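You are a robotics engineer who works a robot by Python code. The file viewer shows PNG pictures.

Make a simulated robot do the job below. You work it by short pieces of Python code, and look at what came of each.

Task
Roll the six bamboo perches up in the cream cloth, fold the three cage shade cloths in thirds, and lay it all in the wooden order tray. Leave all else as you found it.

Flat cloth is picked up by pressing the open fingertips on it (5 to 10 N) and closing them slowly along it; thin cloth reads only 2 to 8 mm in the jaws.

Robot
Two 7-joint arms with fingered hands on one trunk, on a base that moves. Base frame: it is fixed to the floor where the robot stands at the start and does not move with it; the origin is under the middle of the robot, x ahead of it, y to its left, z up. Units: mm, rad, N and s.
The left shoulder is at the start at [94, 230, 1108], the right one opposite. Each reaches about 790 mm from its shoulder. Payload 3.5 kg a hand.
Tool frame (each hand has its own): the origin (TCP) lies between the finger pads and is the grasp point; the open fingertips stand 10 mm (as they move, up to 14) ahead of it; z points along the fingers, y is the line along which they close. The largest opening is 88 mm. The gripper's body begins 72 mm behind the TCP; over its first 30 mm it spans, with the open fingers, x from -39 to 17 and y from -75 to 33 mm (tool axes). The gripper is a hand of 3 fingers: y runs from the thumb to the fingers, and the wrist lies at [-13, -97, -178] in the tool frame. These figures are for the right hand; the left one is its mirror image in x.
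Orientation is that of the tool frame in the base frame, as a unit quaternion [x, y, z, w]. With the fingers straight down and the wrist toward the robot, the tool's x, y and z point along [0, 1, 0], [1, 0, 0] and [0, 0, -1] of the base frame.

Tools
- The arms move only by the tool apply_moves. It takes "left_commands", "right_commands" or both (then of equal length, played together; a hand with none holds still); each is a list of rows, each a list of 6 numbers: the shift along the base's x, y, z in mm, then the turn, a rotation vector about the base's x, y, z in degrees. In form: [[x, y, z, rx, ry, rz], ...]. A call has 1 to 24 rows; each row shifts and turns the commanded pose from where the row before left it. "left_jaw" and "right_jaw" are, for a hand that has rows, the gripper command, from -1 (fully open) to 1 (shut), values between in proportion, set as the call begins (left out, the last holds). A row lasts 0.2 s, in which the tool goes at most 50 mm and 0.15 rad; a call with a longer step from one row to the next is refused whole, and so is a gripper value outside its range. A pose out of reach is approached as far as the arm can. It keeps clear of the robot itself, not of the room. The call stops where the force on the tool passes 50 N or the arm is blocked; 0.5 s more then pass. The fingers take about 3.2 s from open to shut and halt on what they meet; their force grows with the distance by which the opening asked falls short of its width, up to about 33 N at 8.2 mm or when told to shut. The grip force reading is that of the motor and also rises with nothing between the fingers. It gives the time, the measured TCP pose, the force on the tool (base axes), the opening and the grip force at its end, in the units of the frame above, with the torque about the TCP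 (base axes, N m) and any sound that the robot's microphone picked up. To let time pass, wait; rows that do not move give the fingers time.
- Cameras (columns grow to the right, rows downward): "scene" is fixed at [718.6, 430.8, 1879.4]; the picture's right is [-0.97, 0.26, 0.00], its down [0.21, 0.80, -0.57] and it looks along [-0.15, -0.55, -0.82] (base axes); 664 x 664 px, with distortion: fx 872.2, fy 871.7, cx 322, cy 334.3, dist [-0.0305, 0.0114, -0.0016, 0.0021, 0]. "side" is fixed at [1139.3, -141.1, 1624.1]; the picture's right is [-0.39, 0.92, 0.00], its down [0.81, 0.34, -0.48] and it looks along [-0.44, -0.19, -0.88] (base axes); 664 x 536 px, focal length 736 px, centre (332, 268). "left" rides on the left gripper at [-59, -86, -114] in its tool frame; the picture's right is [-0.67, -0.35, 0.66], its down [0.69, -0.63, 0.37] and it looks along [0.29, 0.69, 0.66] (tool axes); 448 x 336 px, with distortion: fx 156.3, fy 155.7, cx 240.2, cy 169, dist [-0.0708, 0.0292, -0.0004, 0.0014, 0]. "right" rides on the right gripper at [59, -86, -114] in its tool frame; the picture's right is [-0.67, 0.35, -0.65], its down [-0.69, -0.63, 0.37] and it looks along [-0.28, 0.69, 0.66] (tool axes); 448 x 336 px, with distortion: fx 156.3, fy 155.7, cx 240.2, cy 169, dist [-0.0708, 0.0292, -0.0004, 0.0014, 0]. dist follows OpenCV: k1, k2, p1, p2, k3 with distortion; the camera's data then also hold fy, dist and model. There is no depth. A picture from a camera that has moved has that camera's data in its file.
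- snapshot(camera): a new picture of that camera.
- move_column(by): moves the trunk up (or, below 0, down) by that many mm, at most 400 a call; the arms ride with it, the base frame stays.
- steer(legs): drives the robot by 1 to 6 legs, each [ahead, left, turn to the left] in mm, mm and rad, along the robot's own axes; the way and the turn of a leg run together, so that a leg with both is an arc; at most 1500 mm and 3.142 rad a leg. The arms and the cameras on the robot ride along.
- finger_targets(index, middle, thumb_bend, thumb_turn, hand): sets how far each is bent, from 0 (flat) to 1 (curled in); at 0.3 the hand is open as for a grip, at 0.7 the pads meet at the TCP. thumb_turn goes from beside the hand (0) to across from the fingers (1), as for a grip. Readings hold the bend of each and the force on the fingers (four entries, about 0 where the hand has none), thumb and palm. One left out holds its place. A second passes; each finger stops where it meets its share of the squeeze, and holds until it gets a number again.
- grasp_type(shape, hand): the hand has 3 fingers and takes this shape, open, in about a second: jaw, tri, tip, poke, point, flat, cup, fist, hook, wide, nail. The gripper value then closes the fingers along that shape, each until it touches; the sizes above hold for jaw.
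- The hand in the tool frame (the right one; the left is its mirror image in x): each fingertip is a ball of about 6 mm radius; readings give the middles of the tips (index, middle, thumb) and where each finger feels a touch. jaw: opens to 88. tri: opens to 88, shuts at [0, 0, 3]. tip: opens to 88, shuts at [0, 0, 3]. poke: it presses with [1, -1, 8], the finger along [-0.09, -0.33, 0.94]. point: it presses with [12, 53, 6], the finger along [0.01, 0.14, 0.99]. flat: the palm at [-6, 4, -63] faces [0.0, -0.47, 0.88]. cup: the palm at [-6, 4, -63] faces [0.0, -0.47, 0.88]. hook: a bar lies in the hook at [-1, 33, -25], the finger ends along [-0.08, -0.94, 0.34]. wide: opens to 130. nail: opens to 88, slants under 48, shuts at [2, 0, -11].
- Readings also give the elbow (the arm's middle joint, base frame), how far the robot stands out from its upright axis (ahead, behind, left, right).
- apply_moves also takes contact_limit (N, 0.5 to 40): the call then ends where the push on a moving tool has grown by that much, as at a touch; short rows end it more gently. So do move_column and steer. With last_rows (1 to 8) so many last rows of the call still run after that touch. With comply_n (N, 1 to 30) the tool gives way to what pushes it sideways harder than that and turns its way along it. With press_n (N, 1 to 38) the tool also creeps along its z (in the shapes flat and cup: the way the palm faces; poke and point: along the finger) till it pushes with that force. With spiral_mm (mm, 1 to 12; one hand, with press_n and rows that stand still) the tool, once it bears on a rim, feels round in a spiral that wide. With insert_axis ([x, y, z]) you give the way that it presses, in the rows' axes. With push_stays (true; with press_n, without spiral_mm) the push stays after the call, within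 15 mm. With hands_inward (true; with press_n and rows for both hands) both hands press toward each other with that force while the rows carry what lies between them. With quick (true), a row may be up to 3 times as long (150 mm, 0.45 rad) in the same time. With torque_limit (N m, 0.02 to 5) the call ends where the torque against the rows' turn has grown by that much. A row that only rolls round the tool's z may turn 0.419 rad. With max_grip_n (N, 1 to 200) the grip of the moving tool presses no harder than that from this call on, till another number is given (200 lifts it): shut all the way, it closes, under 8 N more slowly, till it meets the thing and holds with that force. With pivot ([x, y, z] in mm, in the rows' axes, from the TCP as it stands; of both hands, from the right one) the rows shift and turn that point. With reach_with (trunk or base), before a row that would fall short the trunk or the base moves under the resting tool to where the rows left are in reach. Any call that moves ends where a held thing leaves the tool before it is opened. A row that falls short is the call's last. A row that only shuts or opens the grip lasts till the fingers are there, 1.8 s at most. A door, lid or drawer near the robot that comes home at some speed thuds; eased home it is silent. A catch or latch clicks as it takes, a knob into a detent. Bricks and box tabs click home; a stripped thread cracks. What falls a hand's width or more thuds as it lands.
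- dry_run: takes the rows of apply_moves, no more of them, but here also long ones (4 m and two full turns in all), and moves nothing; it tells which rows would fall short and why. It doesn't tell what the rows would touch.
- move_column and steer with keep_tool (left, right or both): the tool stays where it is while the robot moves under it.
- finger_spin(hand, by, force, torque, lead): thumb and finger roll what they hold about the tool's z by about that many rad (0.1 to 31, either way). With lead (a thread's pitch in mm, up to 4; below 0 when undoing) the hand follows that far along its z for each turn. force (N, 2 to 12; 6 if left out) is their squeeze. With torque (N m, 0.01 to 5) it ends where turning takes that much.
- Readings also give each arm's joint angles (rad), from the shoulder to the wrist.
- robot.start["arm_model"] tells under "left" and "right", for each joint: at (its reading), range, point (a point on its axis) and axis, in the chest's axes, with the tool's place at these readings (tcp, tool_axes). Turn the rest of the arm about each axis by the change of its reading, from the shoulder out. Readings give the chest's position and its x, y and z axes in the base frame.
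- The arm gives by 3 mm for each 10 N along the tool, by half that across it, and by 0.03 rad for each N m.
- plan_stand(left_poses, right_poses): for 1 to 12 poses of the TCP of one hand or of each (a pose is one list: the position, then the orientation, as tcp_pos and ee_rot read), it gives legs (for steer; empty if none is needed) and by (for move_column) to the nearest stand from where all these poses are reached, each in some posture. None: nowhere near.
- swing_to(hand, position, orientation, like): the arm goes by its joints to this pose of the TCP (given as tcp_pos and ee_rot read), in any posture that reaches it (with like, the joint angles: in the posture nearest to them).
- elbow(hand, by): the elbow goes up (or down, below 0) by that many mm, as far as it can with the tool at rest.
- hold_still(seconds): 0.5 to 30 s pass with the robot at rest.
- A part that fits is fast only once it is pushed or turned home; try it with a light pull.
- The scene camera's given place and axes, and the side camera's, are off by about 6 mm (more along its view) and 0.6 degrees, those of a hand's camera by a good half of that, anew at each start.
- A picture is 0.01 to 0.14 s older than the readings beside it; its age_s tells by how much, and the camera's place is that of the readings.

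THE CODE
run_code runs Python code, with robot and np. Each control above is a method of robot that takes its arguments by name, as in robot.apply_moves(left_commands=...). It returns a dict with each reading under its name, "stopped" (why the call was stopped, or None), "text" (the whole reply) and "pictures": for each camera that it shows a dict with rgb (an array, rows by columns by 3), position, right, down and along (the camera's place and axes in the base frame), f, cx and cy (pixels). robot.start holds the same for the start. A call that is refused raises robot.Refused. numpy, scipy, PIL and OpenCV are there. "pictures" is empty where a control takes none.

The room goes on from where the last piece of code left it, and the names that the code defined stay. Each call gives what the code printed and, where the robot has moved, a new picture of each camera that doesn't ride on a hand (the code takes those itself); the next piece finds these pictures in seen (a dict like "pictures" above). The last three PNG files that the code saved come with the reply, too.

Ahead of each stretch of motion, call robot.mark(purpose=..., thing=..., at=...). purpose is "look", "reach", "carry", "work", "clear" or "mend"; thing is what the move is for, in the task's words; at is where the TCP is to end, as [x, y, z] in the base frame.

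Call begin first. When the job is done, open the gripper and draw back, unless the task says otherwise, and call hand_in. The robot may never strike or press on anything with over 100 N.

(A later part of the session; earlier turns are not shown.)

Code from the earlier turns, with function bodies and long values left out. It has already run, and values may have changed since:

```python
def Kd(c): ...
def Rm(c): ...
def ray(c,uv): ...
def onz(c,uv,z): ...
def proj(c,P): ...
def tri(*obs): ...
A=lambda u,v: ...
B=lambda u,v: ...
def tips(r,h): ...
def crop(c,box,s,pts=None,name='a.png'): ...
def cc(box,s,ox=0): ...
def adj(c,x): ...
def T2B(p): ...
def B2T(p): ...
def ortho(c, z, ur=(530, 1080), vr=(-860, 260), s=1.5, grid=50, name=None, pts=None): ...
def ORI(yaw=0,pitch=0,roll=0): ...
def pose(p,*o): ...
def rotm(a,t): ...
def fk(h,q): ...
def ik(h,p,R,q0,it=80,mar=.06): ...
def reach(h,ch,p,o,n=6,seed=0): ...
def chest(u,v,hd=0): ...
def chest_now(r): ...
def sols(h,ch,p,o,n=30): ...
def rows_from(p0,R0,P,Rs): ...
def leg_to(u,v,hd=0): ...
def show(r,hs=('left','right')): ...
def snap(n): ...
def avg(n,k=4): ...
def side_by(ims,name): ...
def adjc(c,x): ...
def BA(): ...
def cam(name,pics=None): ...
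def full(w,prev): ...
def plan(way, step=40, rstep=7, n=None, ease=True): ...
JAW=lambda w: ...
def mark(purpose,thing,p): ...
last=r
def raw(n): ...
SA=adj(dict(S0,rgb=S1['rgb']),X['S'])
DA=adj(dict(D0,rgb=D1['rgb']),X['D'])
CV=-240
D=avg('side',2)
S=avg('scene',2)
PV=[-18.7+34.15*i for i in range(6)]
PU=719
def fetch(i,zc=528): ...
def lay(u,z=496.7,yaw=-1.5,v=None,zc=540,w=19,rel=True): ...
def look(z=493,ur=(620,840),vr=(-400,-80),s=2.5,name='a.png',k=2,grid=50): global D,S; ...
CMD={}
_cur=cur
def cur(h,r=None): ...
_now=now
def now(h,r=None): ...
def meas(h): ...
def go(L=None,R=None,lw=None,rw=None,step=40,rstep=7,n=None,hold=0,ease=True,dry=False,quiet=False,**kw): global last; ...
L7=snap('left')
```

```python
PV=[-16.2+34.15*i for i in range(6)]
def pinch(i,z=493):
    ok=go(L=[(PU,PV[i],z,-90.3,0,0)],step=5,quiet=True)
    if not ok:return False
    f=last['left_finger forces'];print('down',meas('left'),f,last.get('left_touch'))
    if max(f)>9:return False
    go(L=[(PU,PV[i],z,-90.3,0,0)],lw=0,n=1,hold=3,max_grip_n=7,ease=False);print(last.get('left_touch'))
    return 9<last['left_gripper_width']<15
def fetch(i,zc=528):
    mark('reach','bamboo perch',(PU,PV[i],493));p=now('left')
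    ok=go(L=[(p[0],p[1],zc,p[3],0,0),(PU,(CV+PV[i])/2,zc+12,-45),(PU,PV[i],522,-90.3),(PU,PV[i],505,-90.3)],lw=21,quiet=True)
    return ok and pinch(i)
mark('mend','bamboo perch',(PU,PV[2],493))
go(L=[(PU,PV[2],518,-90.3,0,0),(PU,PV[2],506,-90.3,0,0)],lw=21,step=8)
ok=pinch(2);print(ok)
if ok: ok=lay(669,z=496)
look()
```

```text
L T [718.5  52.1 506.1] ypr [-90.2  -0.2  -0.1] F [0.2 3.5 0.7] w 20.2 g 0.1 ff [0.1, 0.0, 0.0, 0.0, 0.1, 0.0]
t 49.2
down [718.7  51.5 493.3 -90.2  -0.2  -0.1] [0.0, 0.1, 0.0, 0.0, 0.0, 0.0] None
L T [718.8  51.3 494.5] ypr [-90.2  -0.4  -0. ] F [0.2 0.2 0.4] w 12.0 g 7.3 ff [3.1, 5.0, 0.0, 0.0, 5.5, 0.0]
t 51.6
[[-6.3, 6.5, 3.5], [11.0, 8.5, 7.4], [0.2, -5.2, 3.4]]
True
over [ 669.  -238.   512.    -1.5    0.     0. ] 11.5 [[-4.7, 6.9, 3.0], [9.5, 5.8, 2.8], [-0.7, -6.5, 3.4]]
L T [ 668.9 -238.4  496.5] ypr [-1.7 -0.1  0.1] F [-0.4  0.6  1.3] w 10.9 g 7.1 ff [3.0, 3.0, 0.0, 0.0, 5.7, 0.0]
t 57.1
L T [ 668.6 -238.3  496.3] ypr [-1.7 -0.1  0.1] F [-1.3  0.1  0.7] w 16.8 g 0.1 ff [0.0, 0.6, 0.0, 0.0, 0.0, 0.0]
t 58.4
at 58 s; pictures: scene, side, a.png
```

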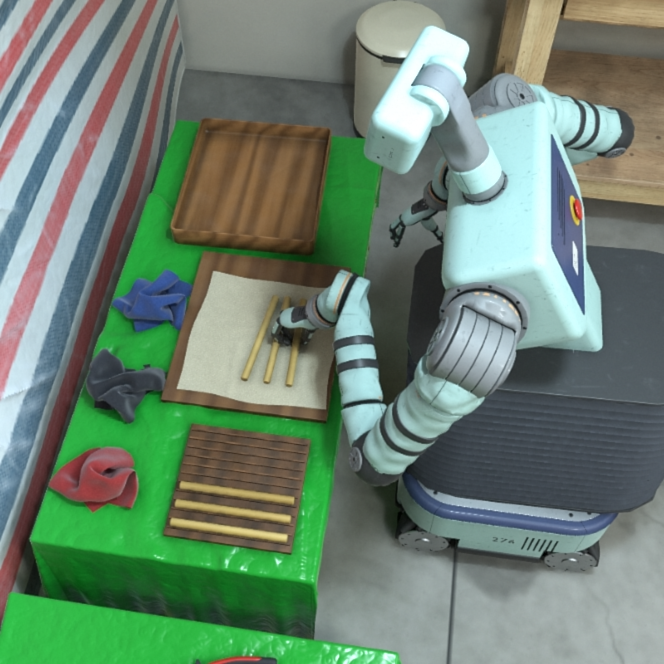

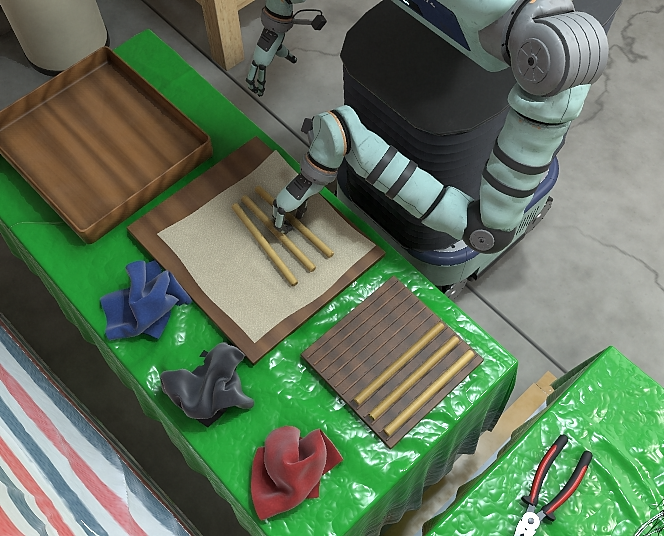

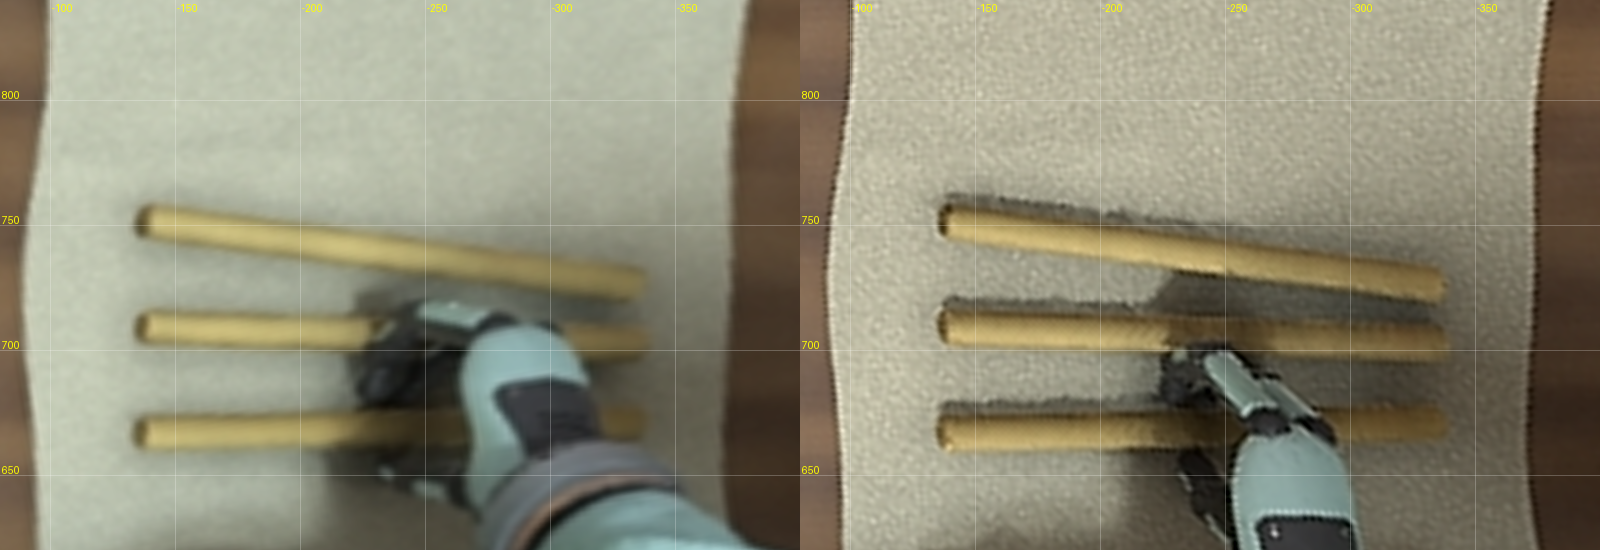

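```python
def rackv(c,ur=(690,750)):
    im=np.array(ortho(c,490,ur,(-60,190),4,grid=0)).astype(float).mean(0)
    y=(im[:,0]+im[:,1])/2-im[:,2];v=190-(np.arange(len(y))+.5)/4;m=(y>45)&(im[:,0]>im[:,1])
    e=v[np.where(np.diff(m.astype(int)))[0]]
    return [(round((a+b)/2,1),round(a-b,1)) for a,b in zip(e[::2],e[1::2])]
print(rackv(SA),rackv(DA));print(rackv(S),rackv(D));print(rackv(S,(630,660)),rackv(S,(780,810)))
```

```text
[(np.float64(153.4), np.float64(15.0)), (np.float64(118.9), np.float64(14.0)), (np.float64(84.8), np.float64(13.2)), (np.float64(49.4), np.float64(13.0)), (np.float64(16.1), np.float64(13.0)), (np.float64(-18.4), np.float64(14.0))] [(np.float64(153.0), np.float64(13.2)), (np.float64(119.0), np.float64(13.2)), (np.float64(84.9), np.float64(12.5)), (np.float64(49.5), np.float64(12.2)), (np.float64(16.4), np.float64(12.5)), (np.float64(-18.0), np.float64(13.2))]
[(np.float64(155.8), np.float64(15.2)), (np.float64(121.4), np.float64(14.5)), (np.float64(87.0), np.float64(14.8))] [(np.float64(155.5), np.float64(13.8)), (np.float64(121.5), np.float64(13.2)), (np.float64(87.2), np.float64(13.2))]
[(np.float64(156.2), np.float64(15.2)), (np.float64(121.8), np.float64(14.8)), (np.float64(87.4), np.float64(15.0))] [(np.float64(155.6), np.float64(15.0)), (np.float64(121.1), np.float64(14.5)), (np.float64(86.6), np.float64(14.5))]
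at 58 s; pictures: none, as the robot has not moved
```

```python
ok=fetch(3);print(ok)
if ok: ok=lay(771,z=496,yaw=-3.5)
look()
```

```text
down [719.2  86.1 493.  -90.4  -0.2   0. ] [0.0, 0.1, 0.0, 0.0, 0.0, 0.1] None
L T [718.9  85.8 494. ] ypr [-90.4  -0.2   0.2] F [ 1.3  1.1 -0.2] w 9.5 g 7.2 ff [5.6, 2.6, 0.0, 0.1, 6.2, 0.1]
t 65.2
[[-4.8, 6.9, 5.6], [8.5, 7.9, 7.2], [-0.2, -7.3, 2.9]]
True
over [ 771.  -238.   512.    -3.5    0.     0. ] 9.0 [[-4.7, 6.0, 4.3], [9.6, 5.9, 3.9], [0.1, -6.6, 3.4]]
L T [ 770.7 -238.5  496.7] ypr [-3.4  0.1  0.3] F [ 0.6  0.7 -1.3] w 9.0 g 6.9 ff [4.6, 1.7, 0.0, 0.1, 6.3, 0.2]
t 70.0
L T [ 770.7 -238.5  496.8] ypr [-3.4  0.1  0.2] F [ 1.1  0.8 -1.5] w 18.5 g 0.0 ff [0.1, 0.0, 0.1, 0.0, 0.0, 0.0]
t 71.6
at 72 s; pictures: scene, side, a.png
```

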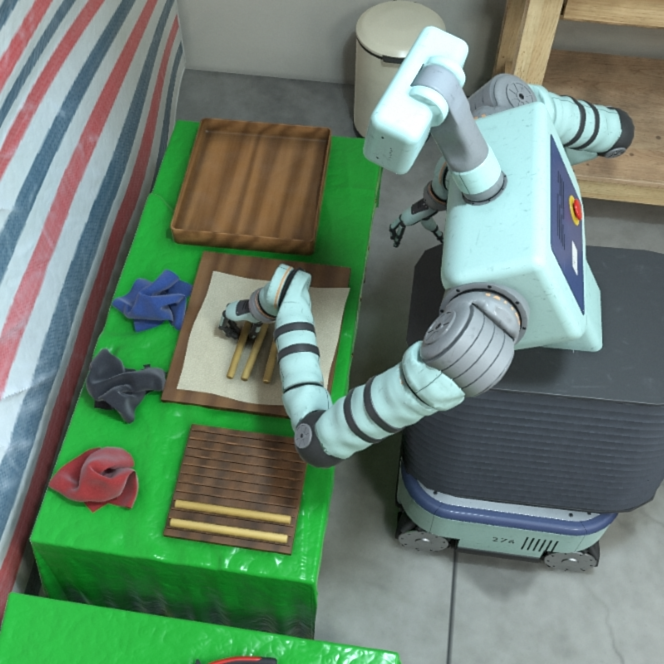

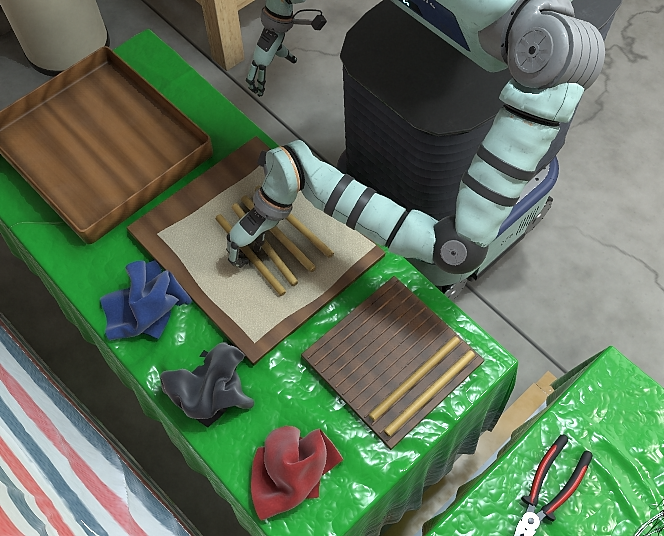

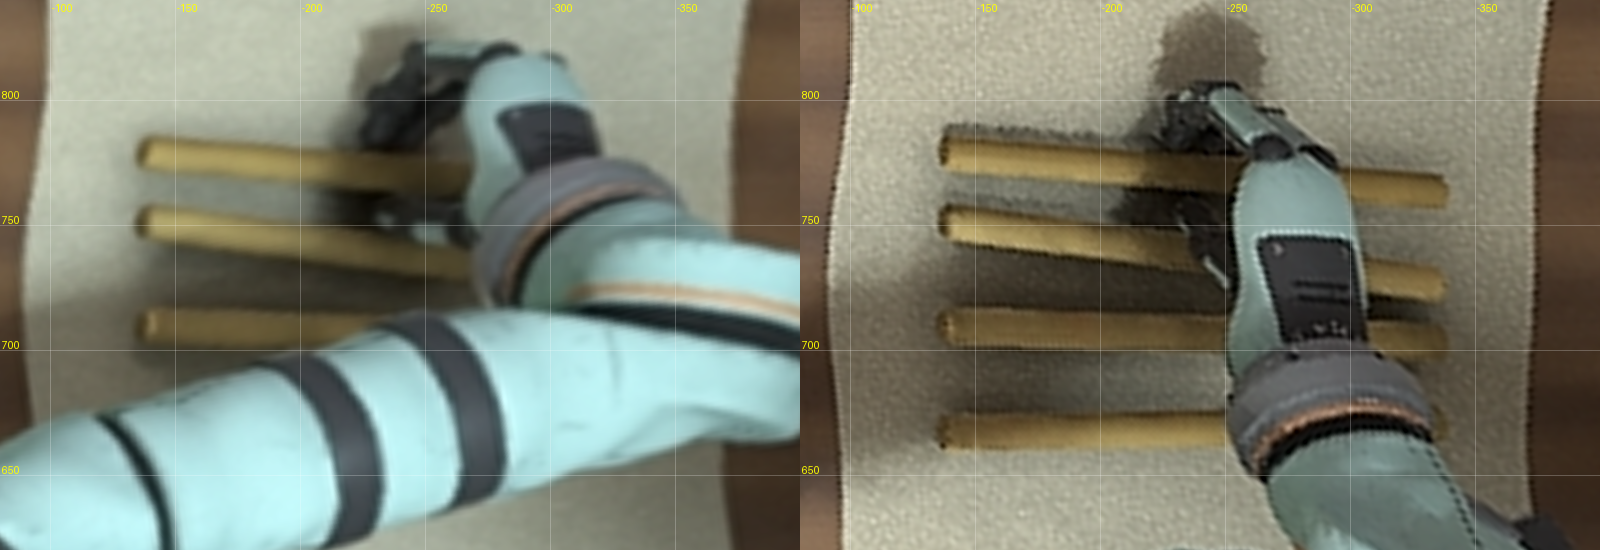

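```python
mark('work','bamboo perches',(720,-238,490))
go(L=[(771,-238,517,-3.5),(745,-238,527,-2),(720,-238,522,-2)],step=15)
last=robot.grasp_type(shape='wide',hand='left');show(last,['left']);print(last['left_fingertips'],last['left_bend'])
```

```text
L T [ 719.8 -238.4  522.3] ypr [-2.1  0.1  0.2] F [ 0.2  0.5 -0.1] w 18.5 g 0.0 ff [0.0, 0.1, 0.0, 0.0, 0.0, 0.0]
t 73.8
L T [ 719.8 -238.4  522.4] ypr [-2.1  0.1  0.2] F [ 0.1  0.5 -0.2] w 128.2 g 0.1 ff [0.0, 0.0, 0.0, 0.0, 0.0, 0.0]
t 74.7
[[-5.6, 69.0, -11.0], [9.0, 68.0, -9.2], [1.1, -70.5, -11.9]] [0.14, 0.18, 0.0, 1.0]
at 75 s; pictures: scene, side
```

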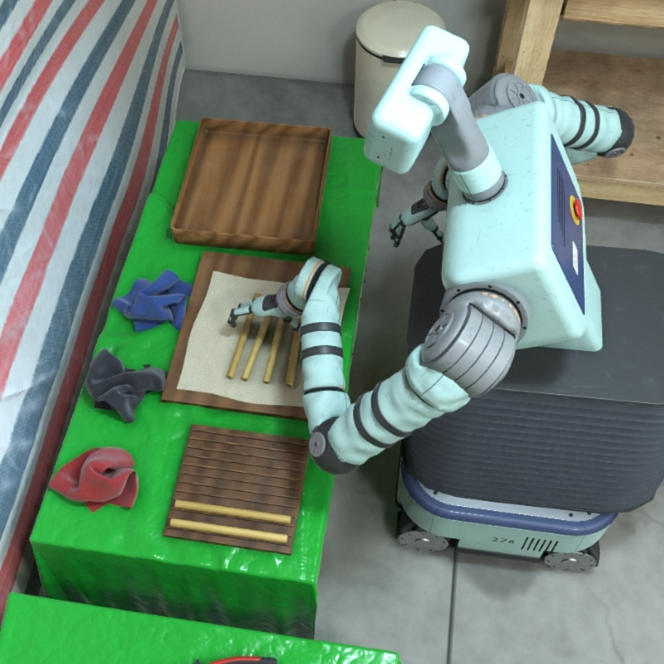

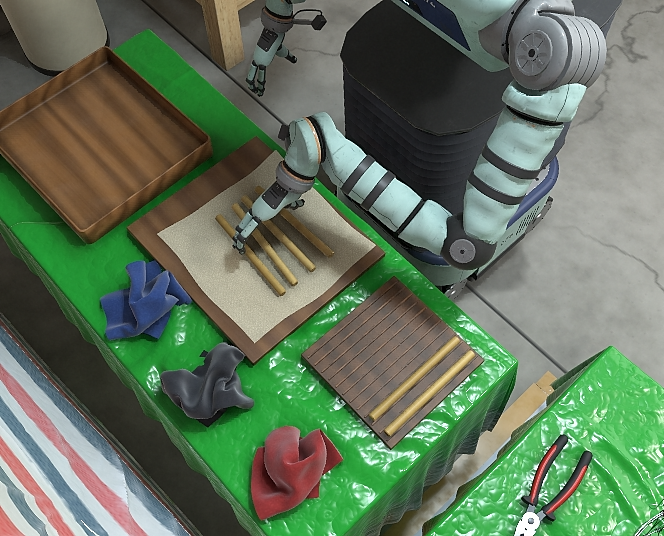

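```python
WIDE=lambda w:w*88/130
go(L=[(720,-238,484.5,-2)],step=12);print(last['left_fingertips'])
go(L=[(720,-238,491,-2)],lw=WIDE(110),n=2,ease=False,max_grip_n=4);print(last['left_fingertips'],last.get('left_touch'))
go(L=[(720,-238,496.5,-2)],lw=WIDE(86),n=3,ease=False);print(last['left_fingertips'],last.get('left_touch'))
look();crop(snap('left'),(130,60,400,300),4,None,'b.png')
```

```text
L T [ 719.4 -238.   484.5] ypr [-2.2  0.1  0.2] F [-0.2  0.8  0.3] w 129.6 g 0.0 ff [0.0, 0.0, 0.0, 0.0, 0.0, 0.1]
t 75.9
[[-4.8, 69.1, -11.8], [8.9, 70.4, -10.7], [1.0, -71.0, -13.2]]
L T [ 720.2 -238.1  490.8] ypr [-2.1  0.1  0.2] F [ 0.8  0.5 -0.5] w 112.6 g 2.0 ff [0.0, 0.1, 0.1, 0.0, 0.1, 0.0]
t 76.8
[[-5.1, 61.8, -4.3], [8.9, 60.6, -3.4], [0.5, -64.3, -7.2]] None
L T [ 719.6 -237.8  496.3] ypr [-2.1  0.1  0.2] F [-0.1  0.4 -1.3] w 85.4 g 0.2 ff [0.1, 0.0, 0.0, 0.0, 0.0, 0.1]
t 78.2
[[-5.4, 46.9, 2.8], [9.4, 51.2, 2.2], [-0.1, -48.5, 2.4]] None
at 78 s; pictures: scene, side, a.png, b.png
```

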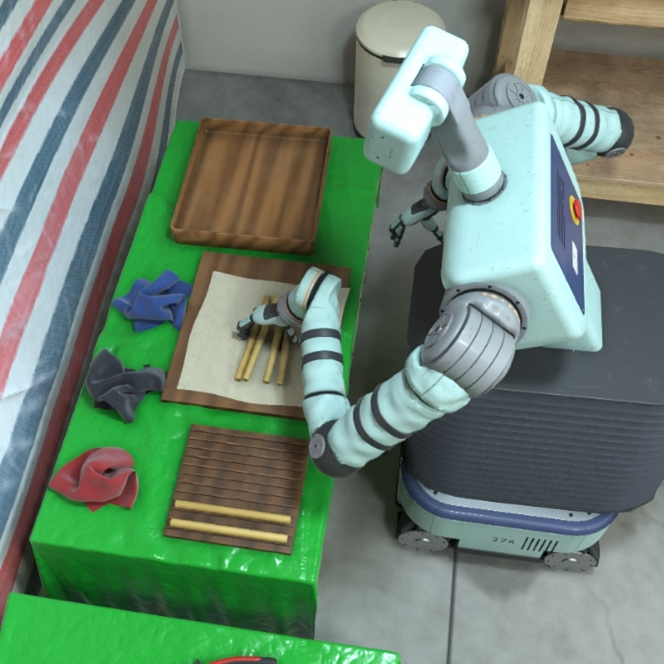

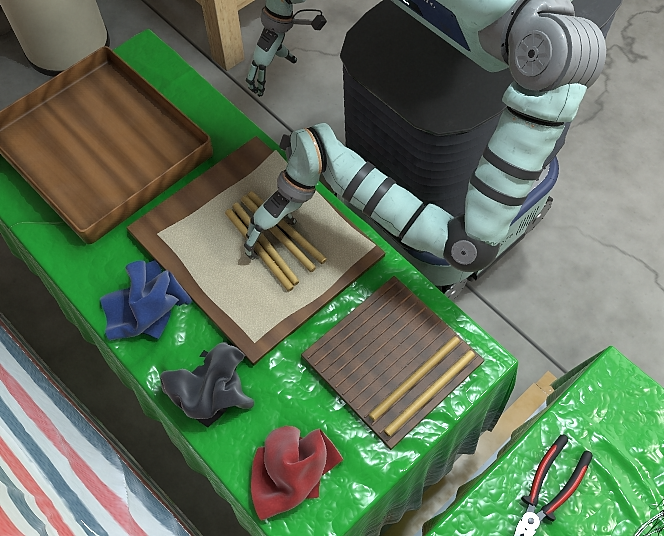

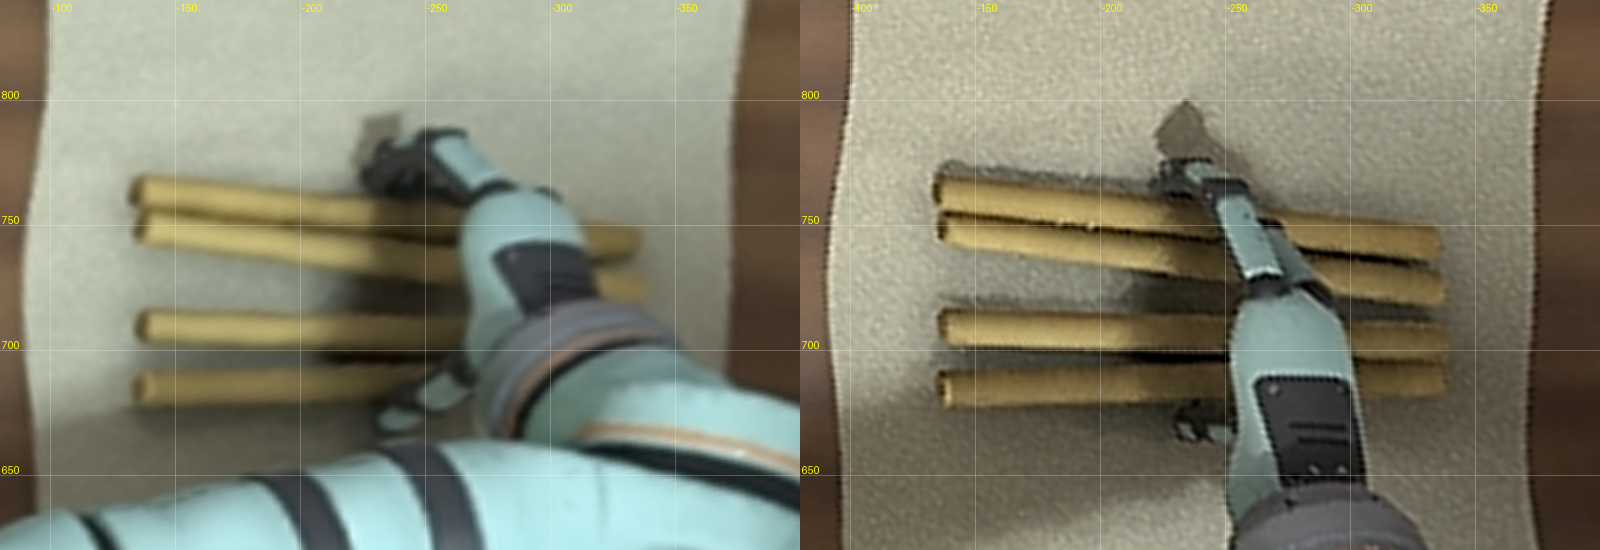

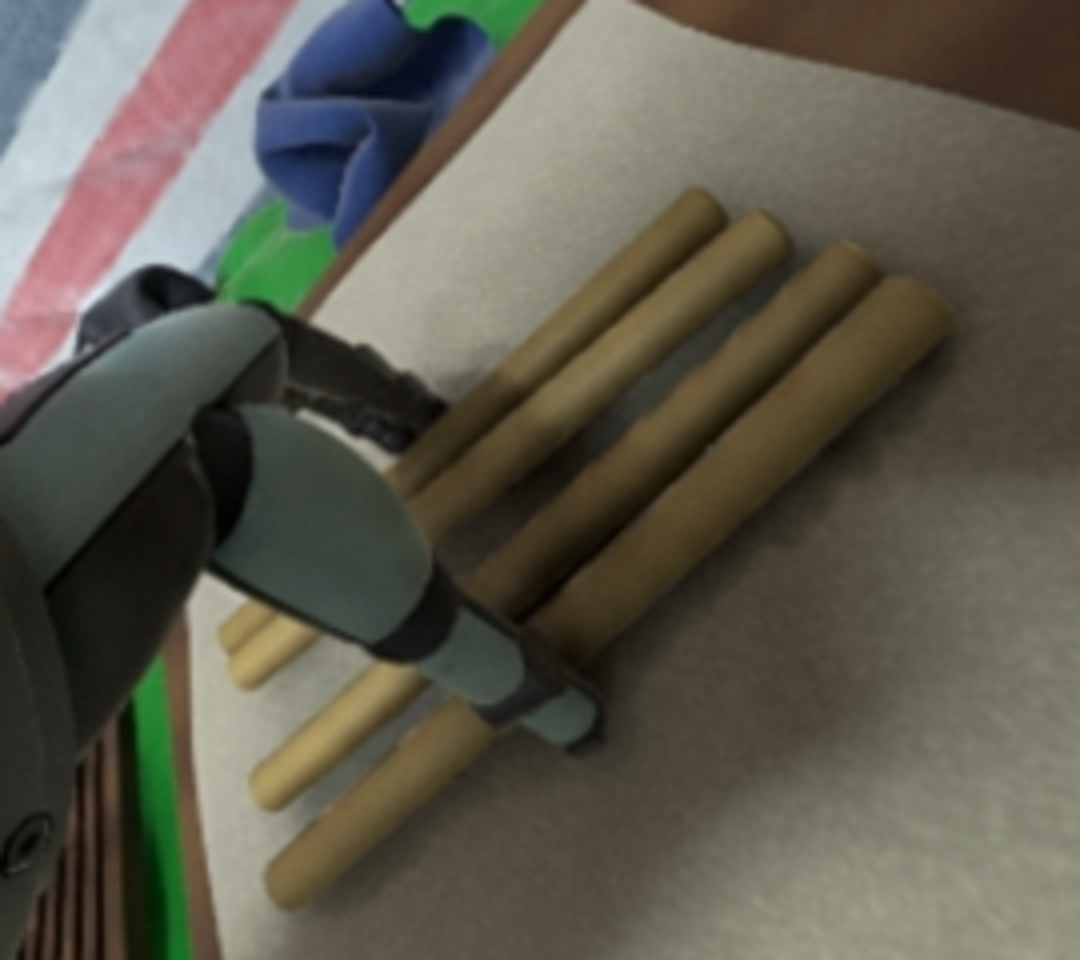

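```python
go(L=[(719,-235,498,-1.5)],lw=WIDE(54),n=4,hold=3,ease=False);print(last['left_fingertips'],last.get('left_touch'))
look();crop(snap('left'),(130,60,400,300),4,None,'b.png')
```

```text
L T [ 718.5 -235.4  497.8] ypr [-1.6  0.1  0.2] F [-0.2  0.4 -2.1] w 54.6 g 0.0 ff [0.1, 0.2, 0.0, 0.1, 0.4, 0.0]
t 80.3
[[-4.8, 33.1, 3.9], [8.2, 32.6, 2.8], [0.9, -34.0, 3.5]] [None, None, [-0.4, -29.0, 4.4]]
at 81 s; pictures: scene, side, a.png, b.png
```

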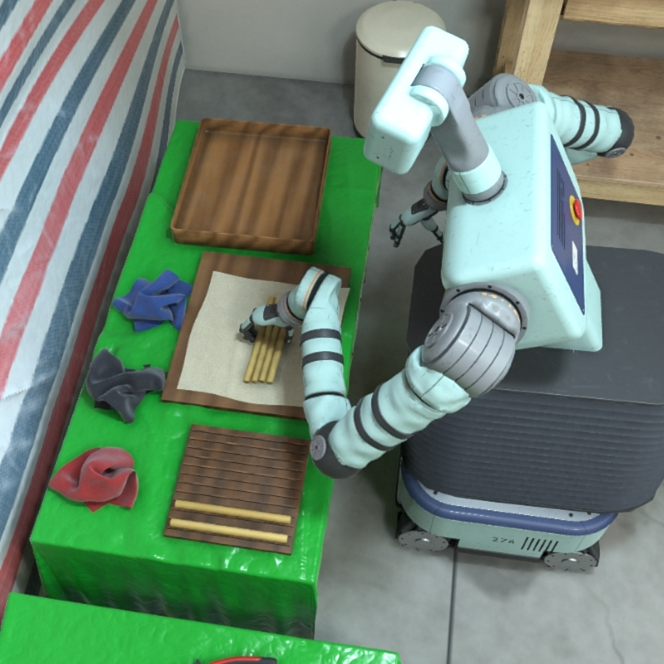

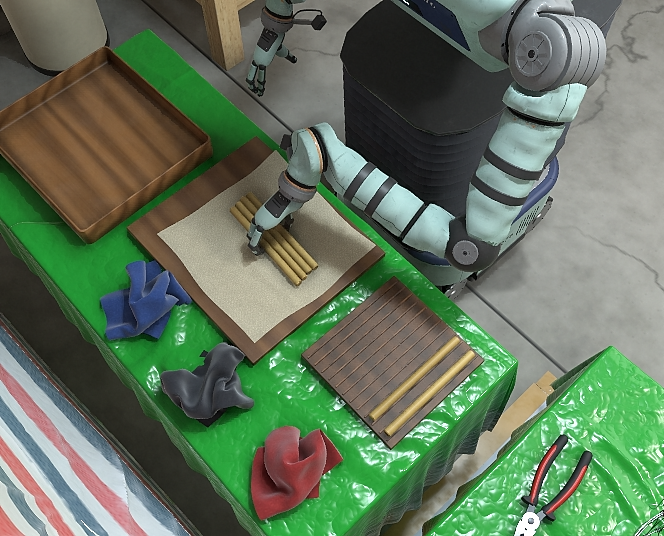

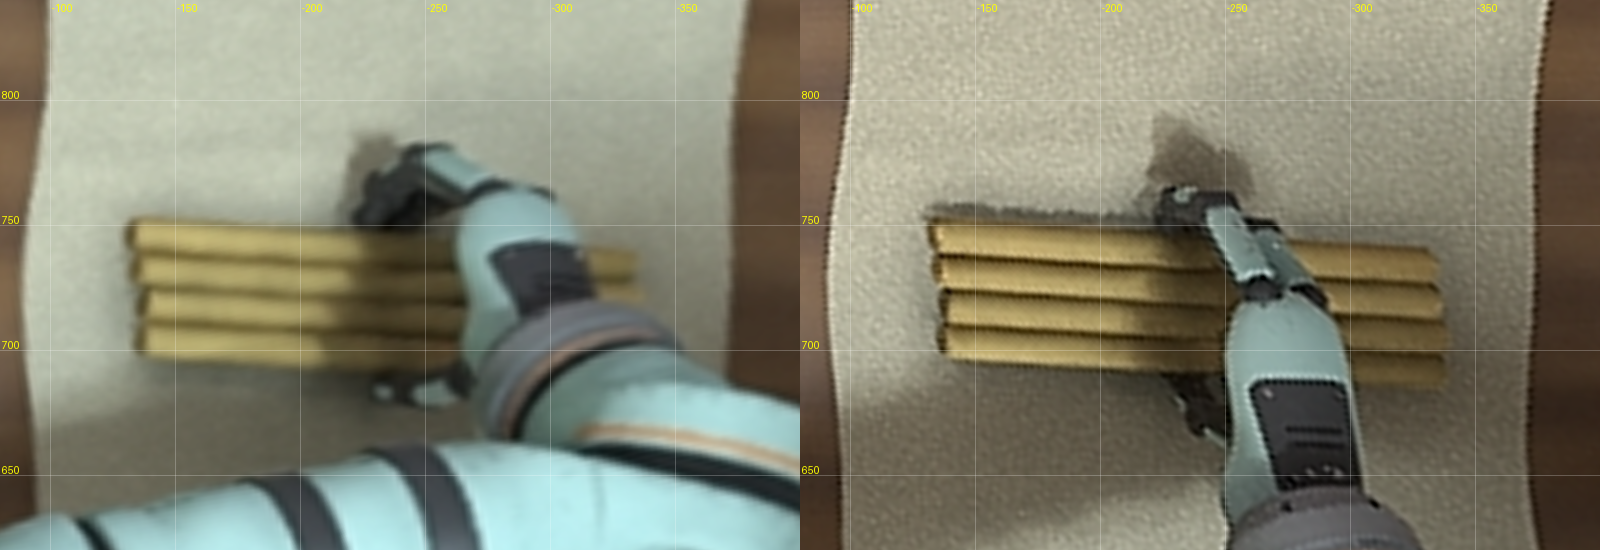

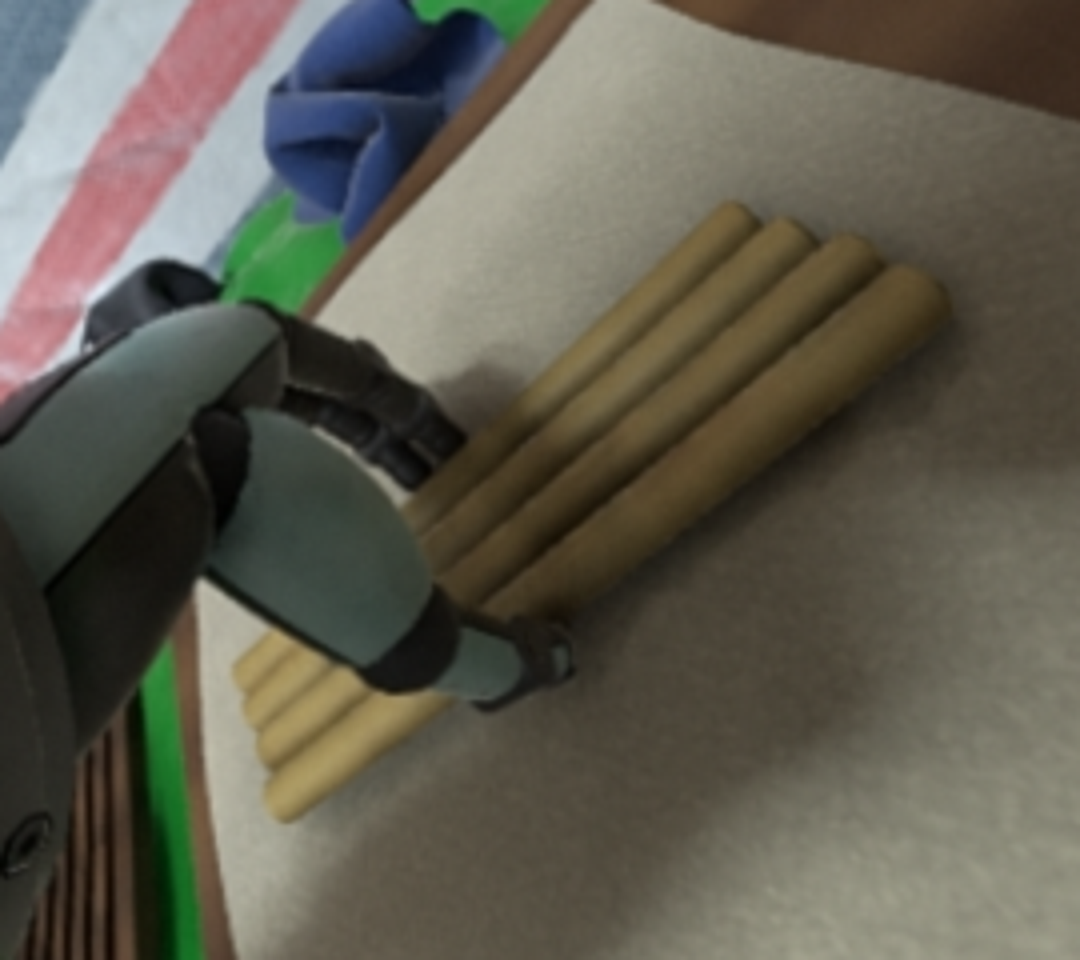

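```python
mark('clear','bamboo perches',(719,-235,528))
last=robot.grasp_type(shape='jaw',hand='left');show(last,['left'])
ok=fetch(4,zc=530);print(ok)
if ok: ok=lay(705,z=510,yaw=-3.4,v=-235,zc=545,rel=False)
look(522,(640,800),(-380,-90),2.9,grid=25)
look(493,(640,800),(-380,-90),2.9,grid=25,name='b.png')
```

```text
L T [ 719.  -234.9  498.2] ypr [-1.6  0.1  0.2] F [-0.4  0.4 -1.6] w 81.5 g 0.0 ff [0.0, 0.0, 0.0, 0.0, 0.1, 0.0]
t 81.7
down [718.9 119.9 493.  -90.5  -0.1   0. ] [0.0, 0.0, 0.0, 0.0, 0.0, 0.0] None
L T [718.8 119.7 494. ] ypr [-90.5  -0.1   0. ] F [0.2 1.5 0.4] w 9.8 g 7.1 ff [4.0, 3.2, 0.1, 0.0, 5.8, 0.1]
t 89.2
[[-4.6, 5.0, 4.2], [11.3, 7.3, 8.1], [-0.3, -8.3, 3.8]]
True
STOPPED: stopped in row 14 (left hand): the held thing left the tool; the commanded pose is now the measured one
L T [ 707.1 -193.4  550. ] ypr [-13.3  -0.1   0.1] F [ 0.5  1.8 -0.9] w 0.0 g 0.0 ff [0.0, 0.0, 0.0, 0.0, 0.0, 0.1]
t 92.4
over [ 707.1 -193.4  550.   -13.3   -0.1    0.1] 0.0 None
at 93 s; pictures: scene, side, a.png, b.png
```

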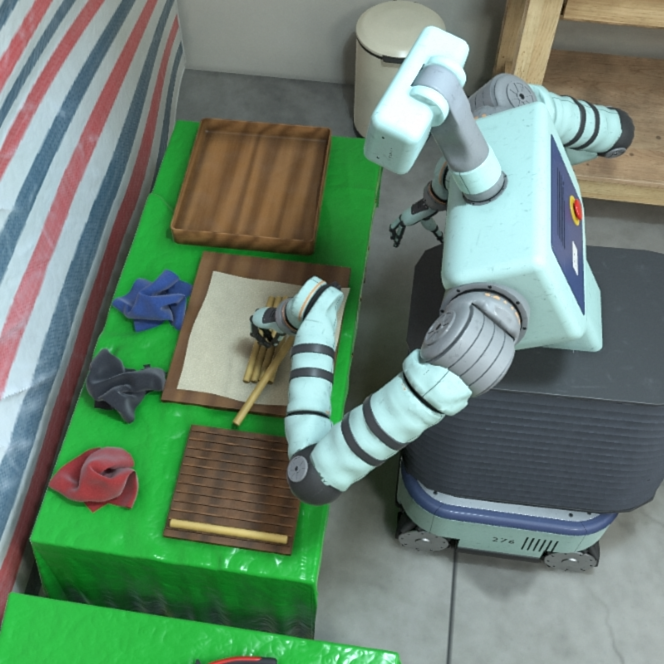

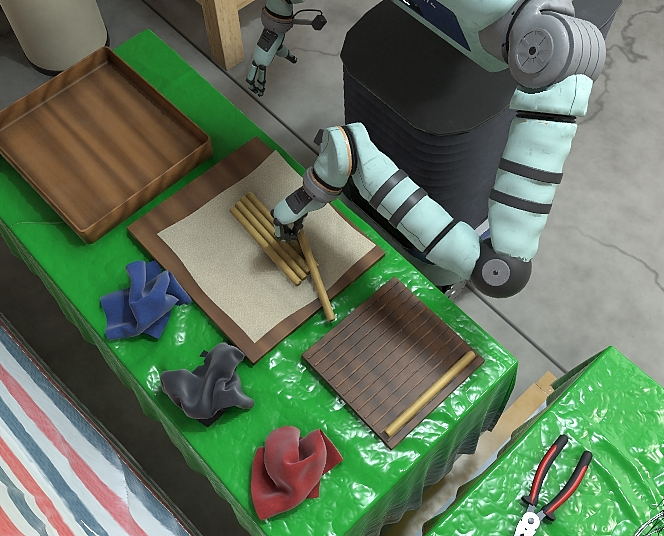

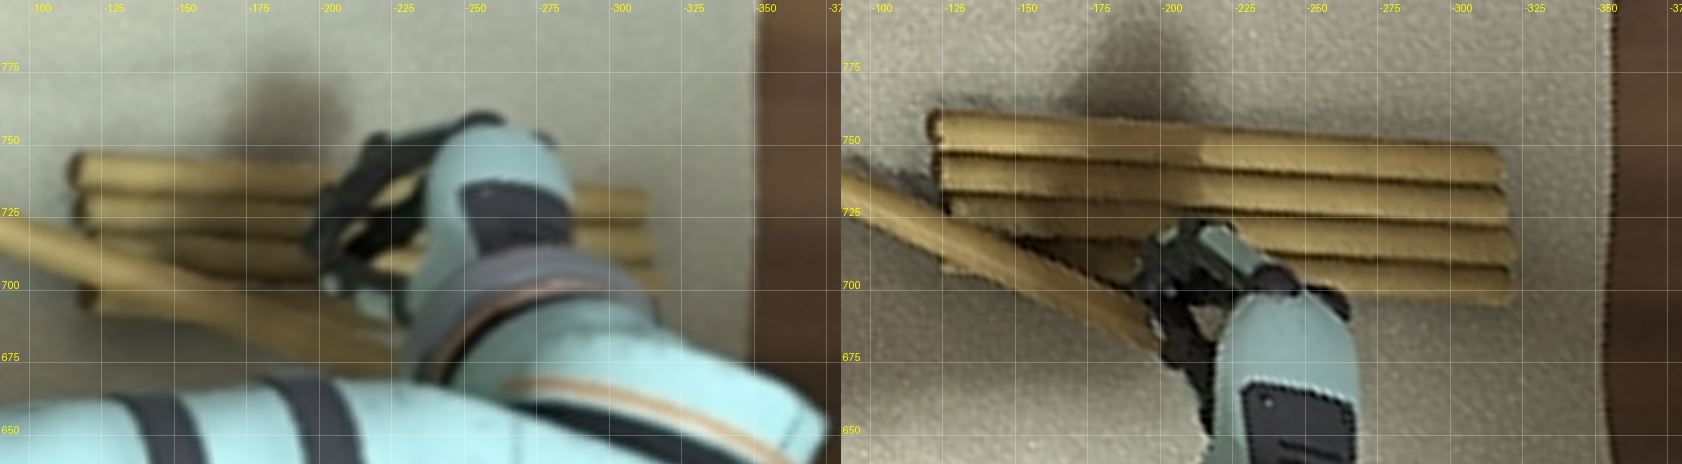

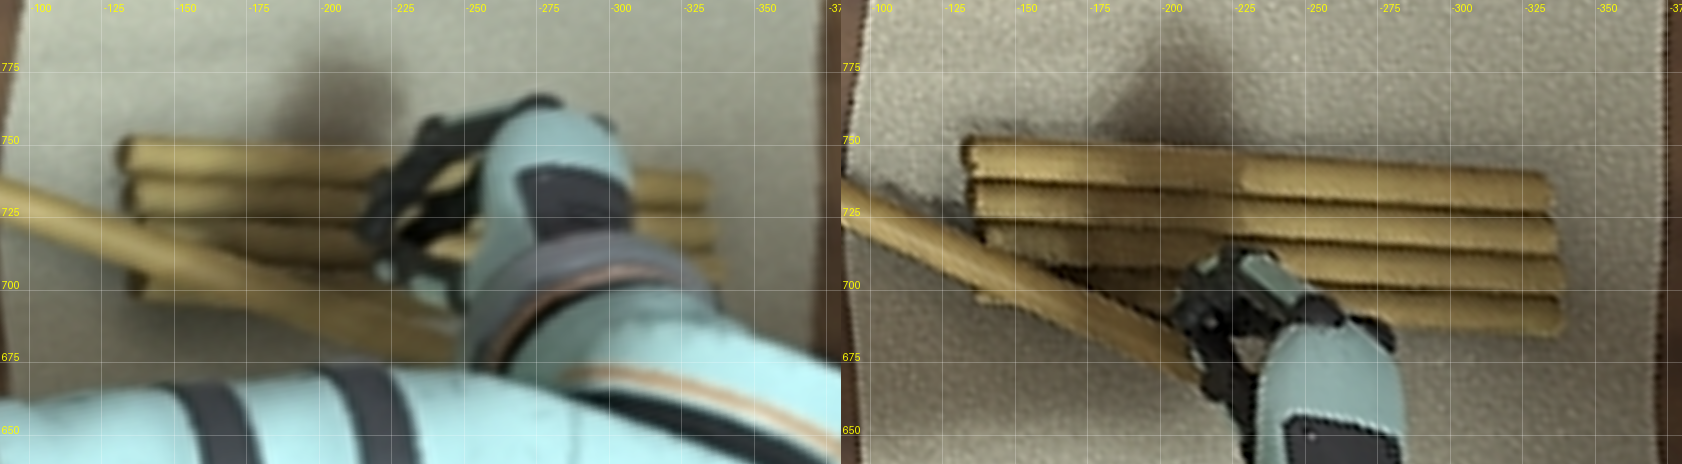

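```python
L8=avg('left',2);crop(L8,(100,60,448,336),3.8,None,'b.png')
look(503,(600,800),(-300,-10),2.9,grid=25,k=3)
side_by([crop(S,(215,320,315,440),7,None,None),crop(D,(260,210,360,330),7,None,None)],'c.png')
```

```text
at 93 s; pictures: b.png, a.png, c.png
```

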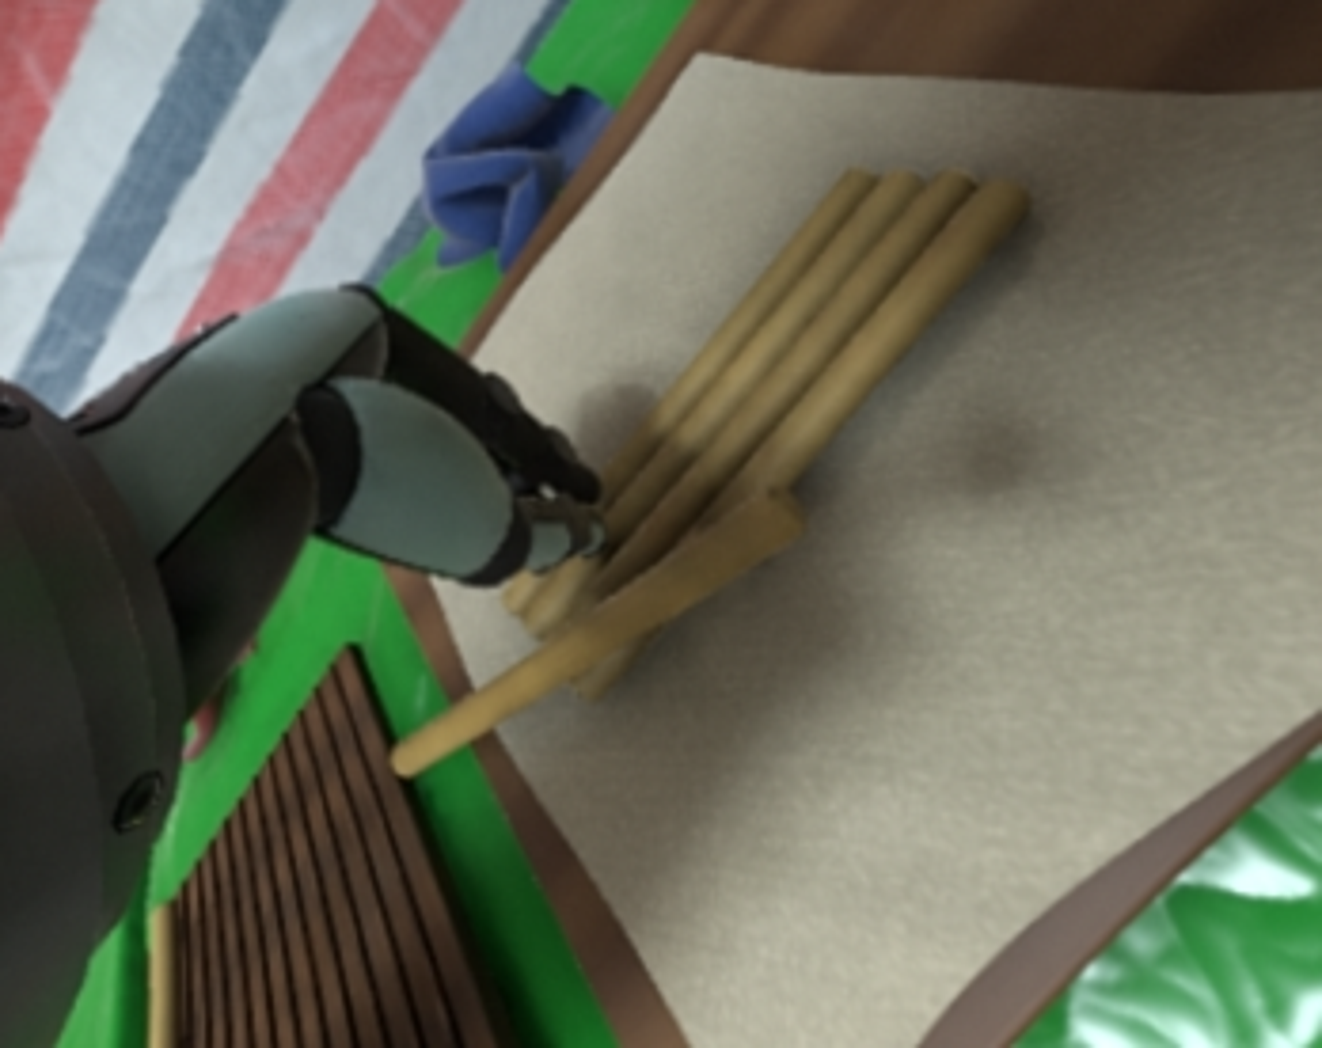

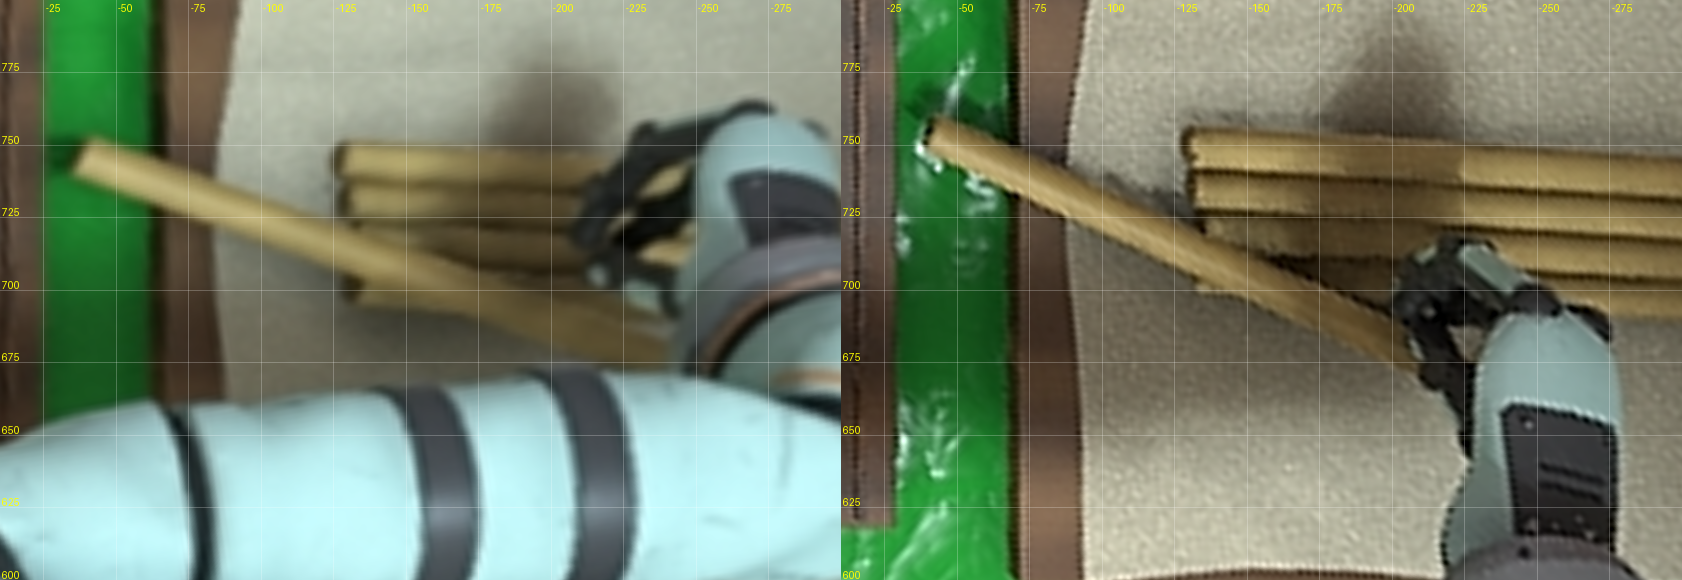

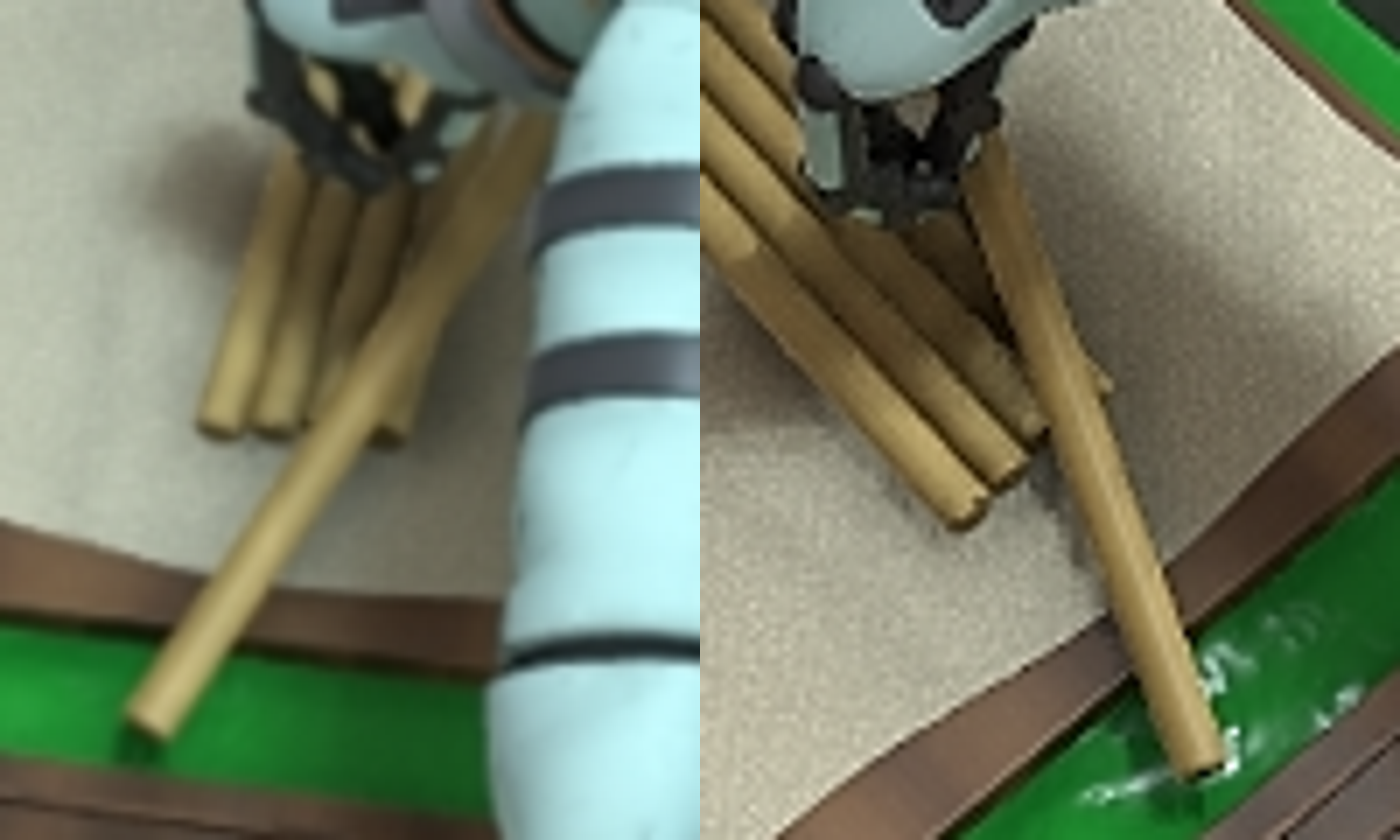

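```python
fs=cc((215,320),7);fd=cc((260,210),7,700);fl=cc((100,60),3.8)
pl,e=tri((S,fs(148,722)),(D,fd(1200,768)),(L8,fl(403,763)));print(B2T(pl),e)
def plane(c,a,b):
    o,v=ray(c,a);_,w=ray(c,b);n=np.cross(v,w);return o,n/np.linalg.norm(n)
Pl=[plane(S,fs(150,720),fs(515,150)),plane(D,fd(1200,765),fd(992,180)),plane(L8,fl(403,763),fl(785,512))]
d=np.linalg.svd(np.array([n for o,n in Pl]))[2][-1];d*=np.sign(-B2T(d)[1]);print(B2T(d).round(3).tolist())
for t in(70,80,90,100,200):print(t,B2T(pl+d*t),proj(L8,pl+d*t))
print(fl(785,512))
```

```text
[749.1 -47.1 487.6] [0.3458918988402755, 0.6220181556236862, 0.5396785592974987]
[-0.385, -0.902, 0.196]
70 [ 722.2 -110.2  501.3] [[228.7 244.7]]
80 [ 718.3 -119.2  503.2] [[232.8 242. ]]
90 [ 714.5 -128.3  505.2] [[237.  239.2]]
100 [ 710.6 -137.3  507.2] [[241.5 236.2]]
200 [ 672.1 -227.4  526.8] [[305.2 192.7]]
(306.07894736842104, 194.23684210526315)
at 93 s; pictures: none, as the robot has not moved
```

```python
o=(-23.1,0,-11.3);zt=B2T(ORI(*o).apply([0,0,1]));print(B2T(ORI(*o).apply([1,0,0])).round(2).tolist())
g=B2T(pl+d*77)-3.0*zt;print(g)
mark('mend','bamboo perch',g)
ok=go(L=[(*(g-42*zt),*o),(*(g-20*zt),*o)],lw=23,step=18)
ok=ok and go(L=[(*g,*o)],step=6)
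print(last['left_fingertips'],last.get('left_touch'))
crop(snap('left'),(130,60,400,300),4,proj(snap('left'),[pl+d*t for t in range(0,201,20)]),'b.png')
```

```text
[0.38, 0.9, -0.2]
[ 719.7 -116.   505.6]
L T [ 721.9 -111.9  524.8] ypr [-23.    0.1 -11.3] F [ 1.2  0.7 -0.5] w 23.8 g 0.0 ff [0.1, 0.1, 0.1, 0.1, 0.1, 0.0]
t 94.4
L T [ 719.8 -115.6  505.5] ypr [-23.    0.  -11.2] F [ 0.5  1.5 -0.3] w 23.8 g 0.0 ff [0.1, 0.0, 0.1, 0.0, 0.0, 0.0]
t 95.6
[[-5.1, 16.6, 3.4], [9.0, 18.0, 4.0], [-0.5, -18.8, 1.6]] None
at 96 s; pictures: scene, side, b.png
```

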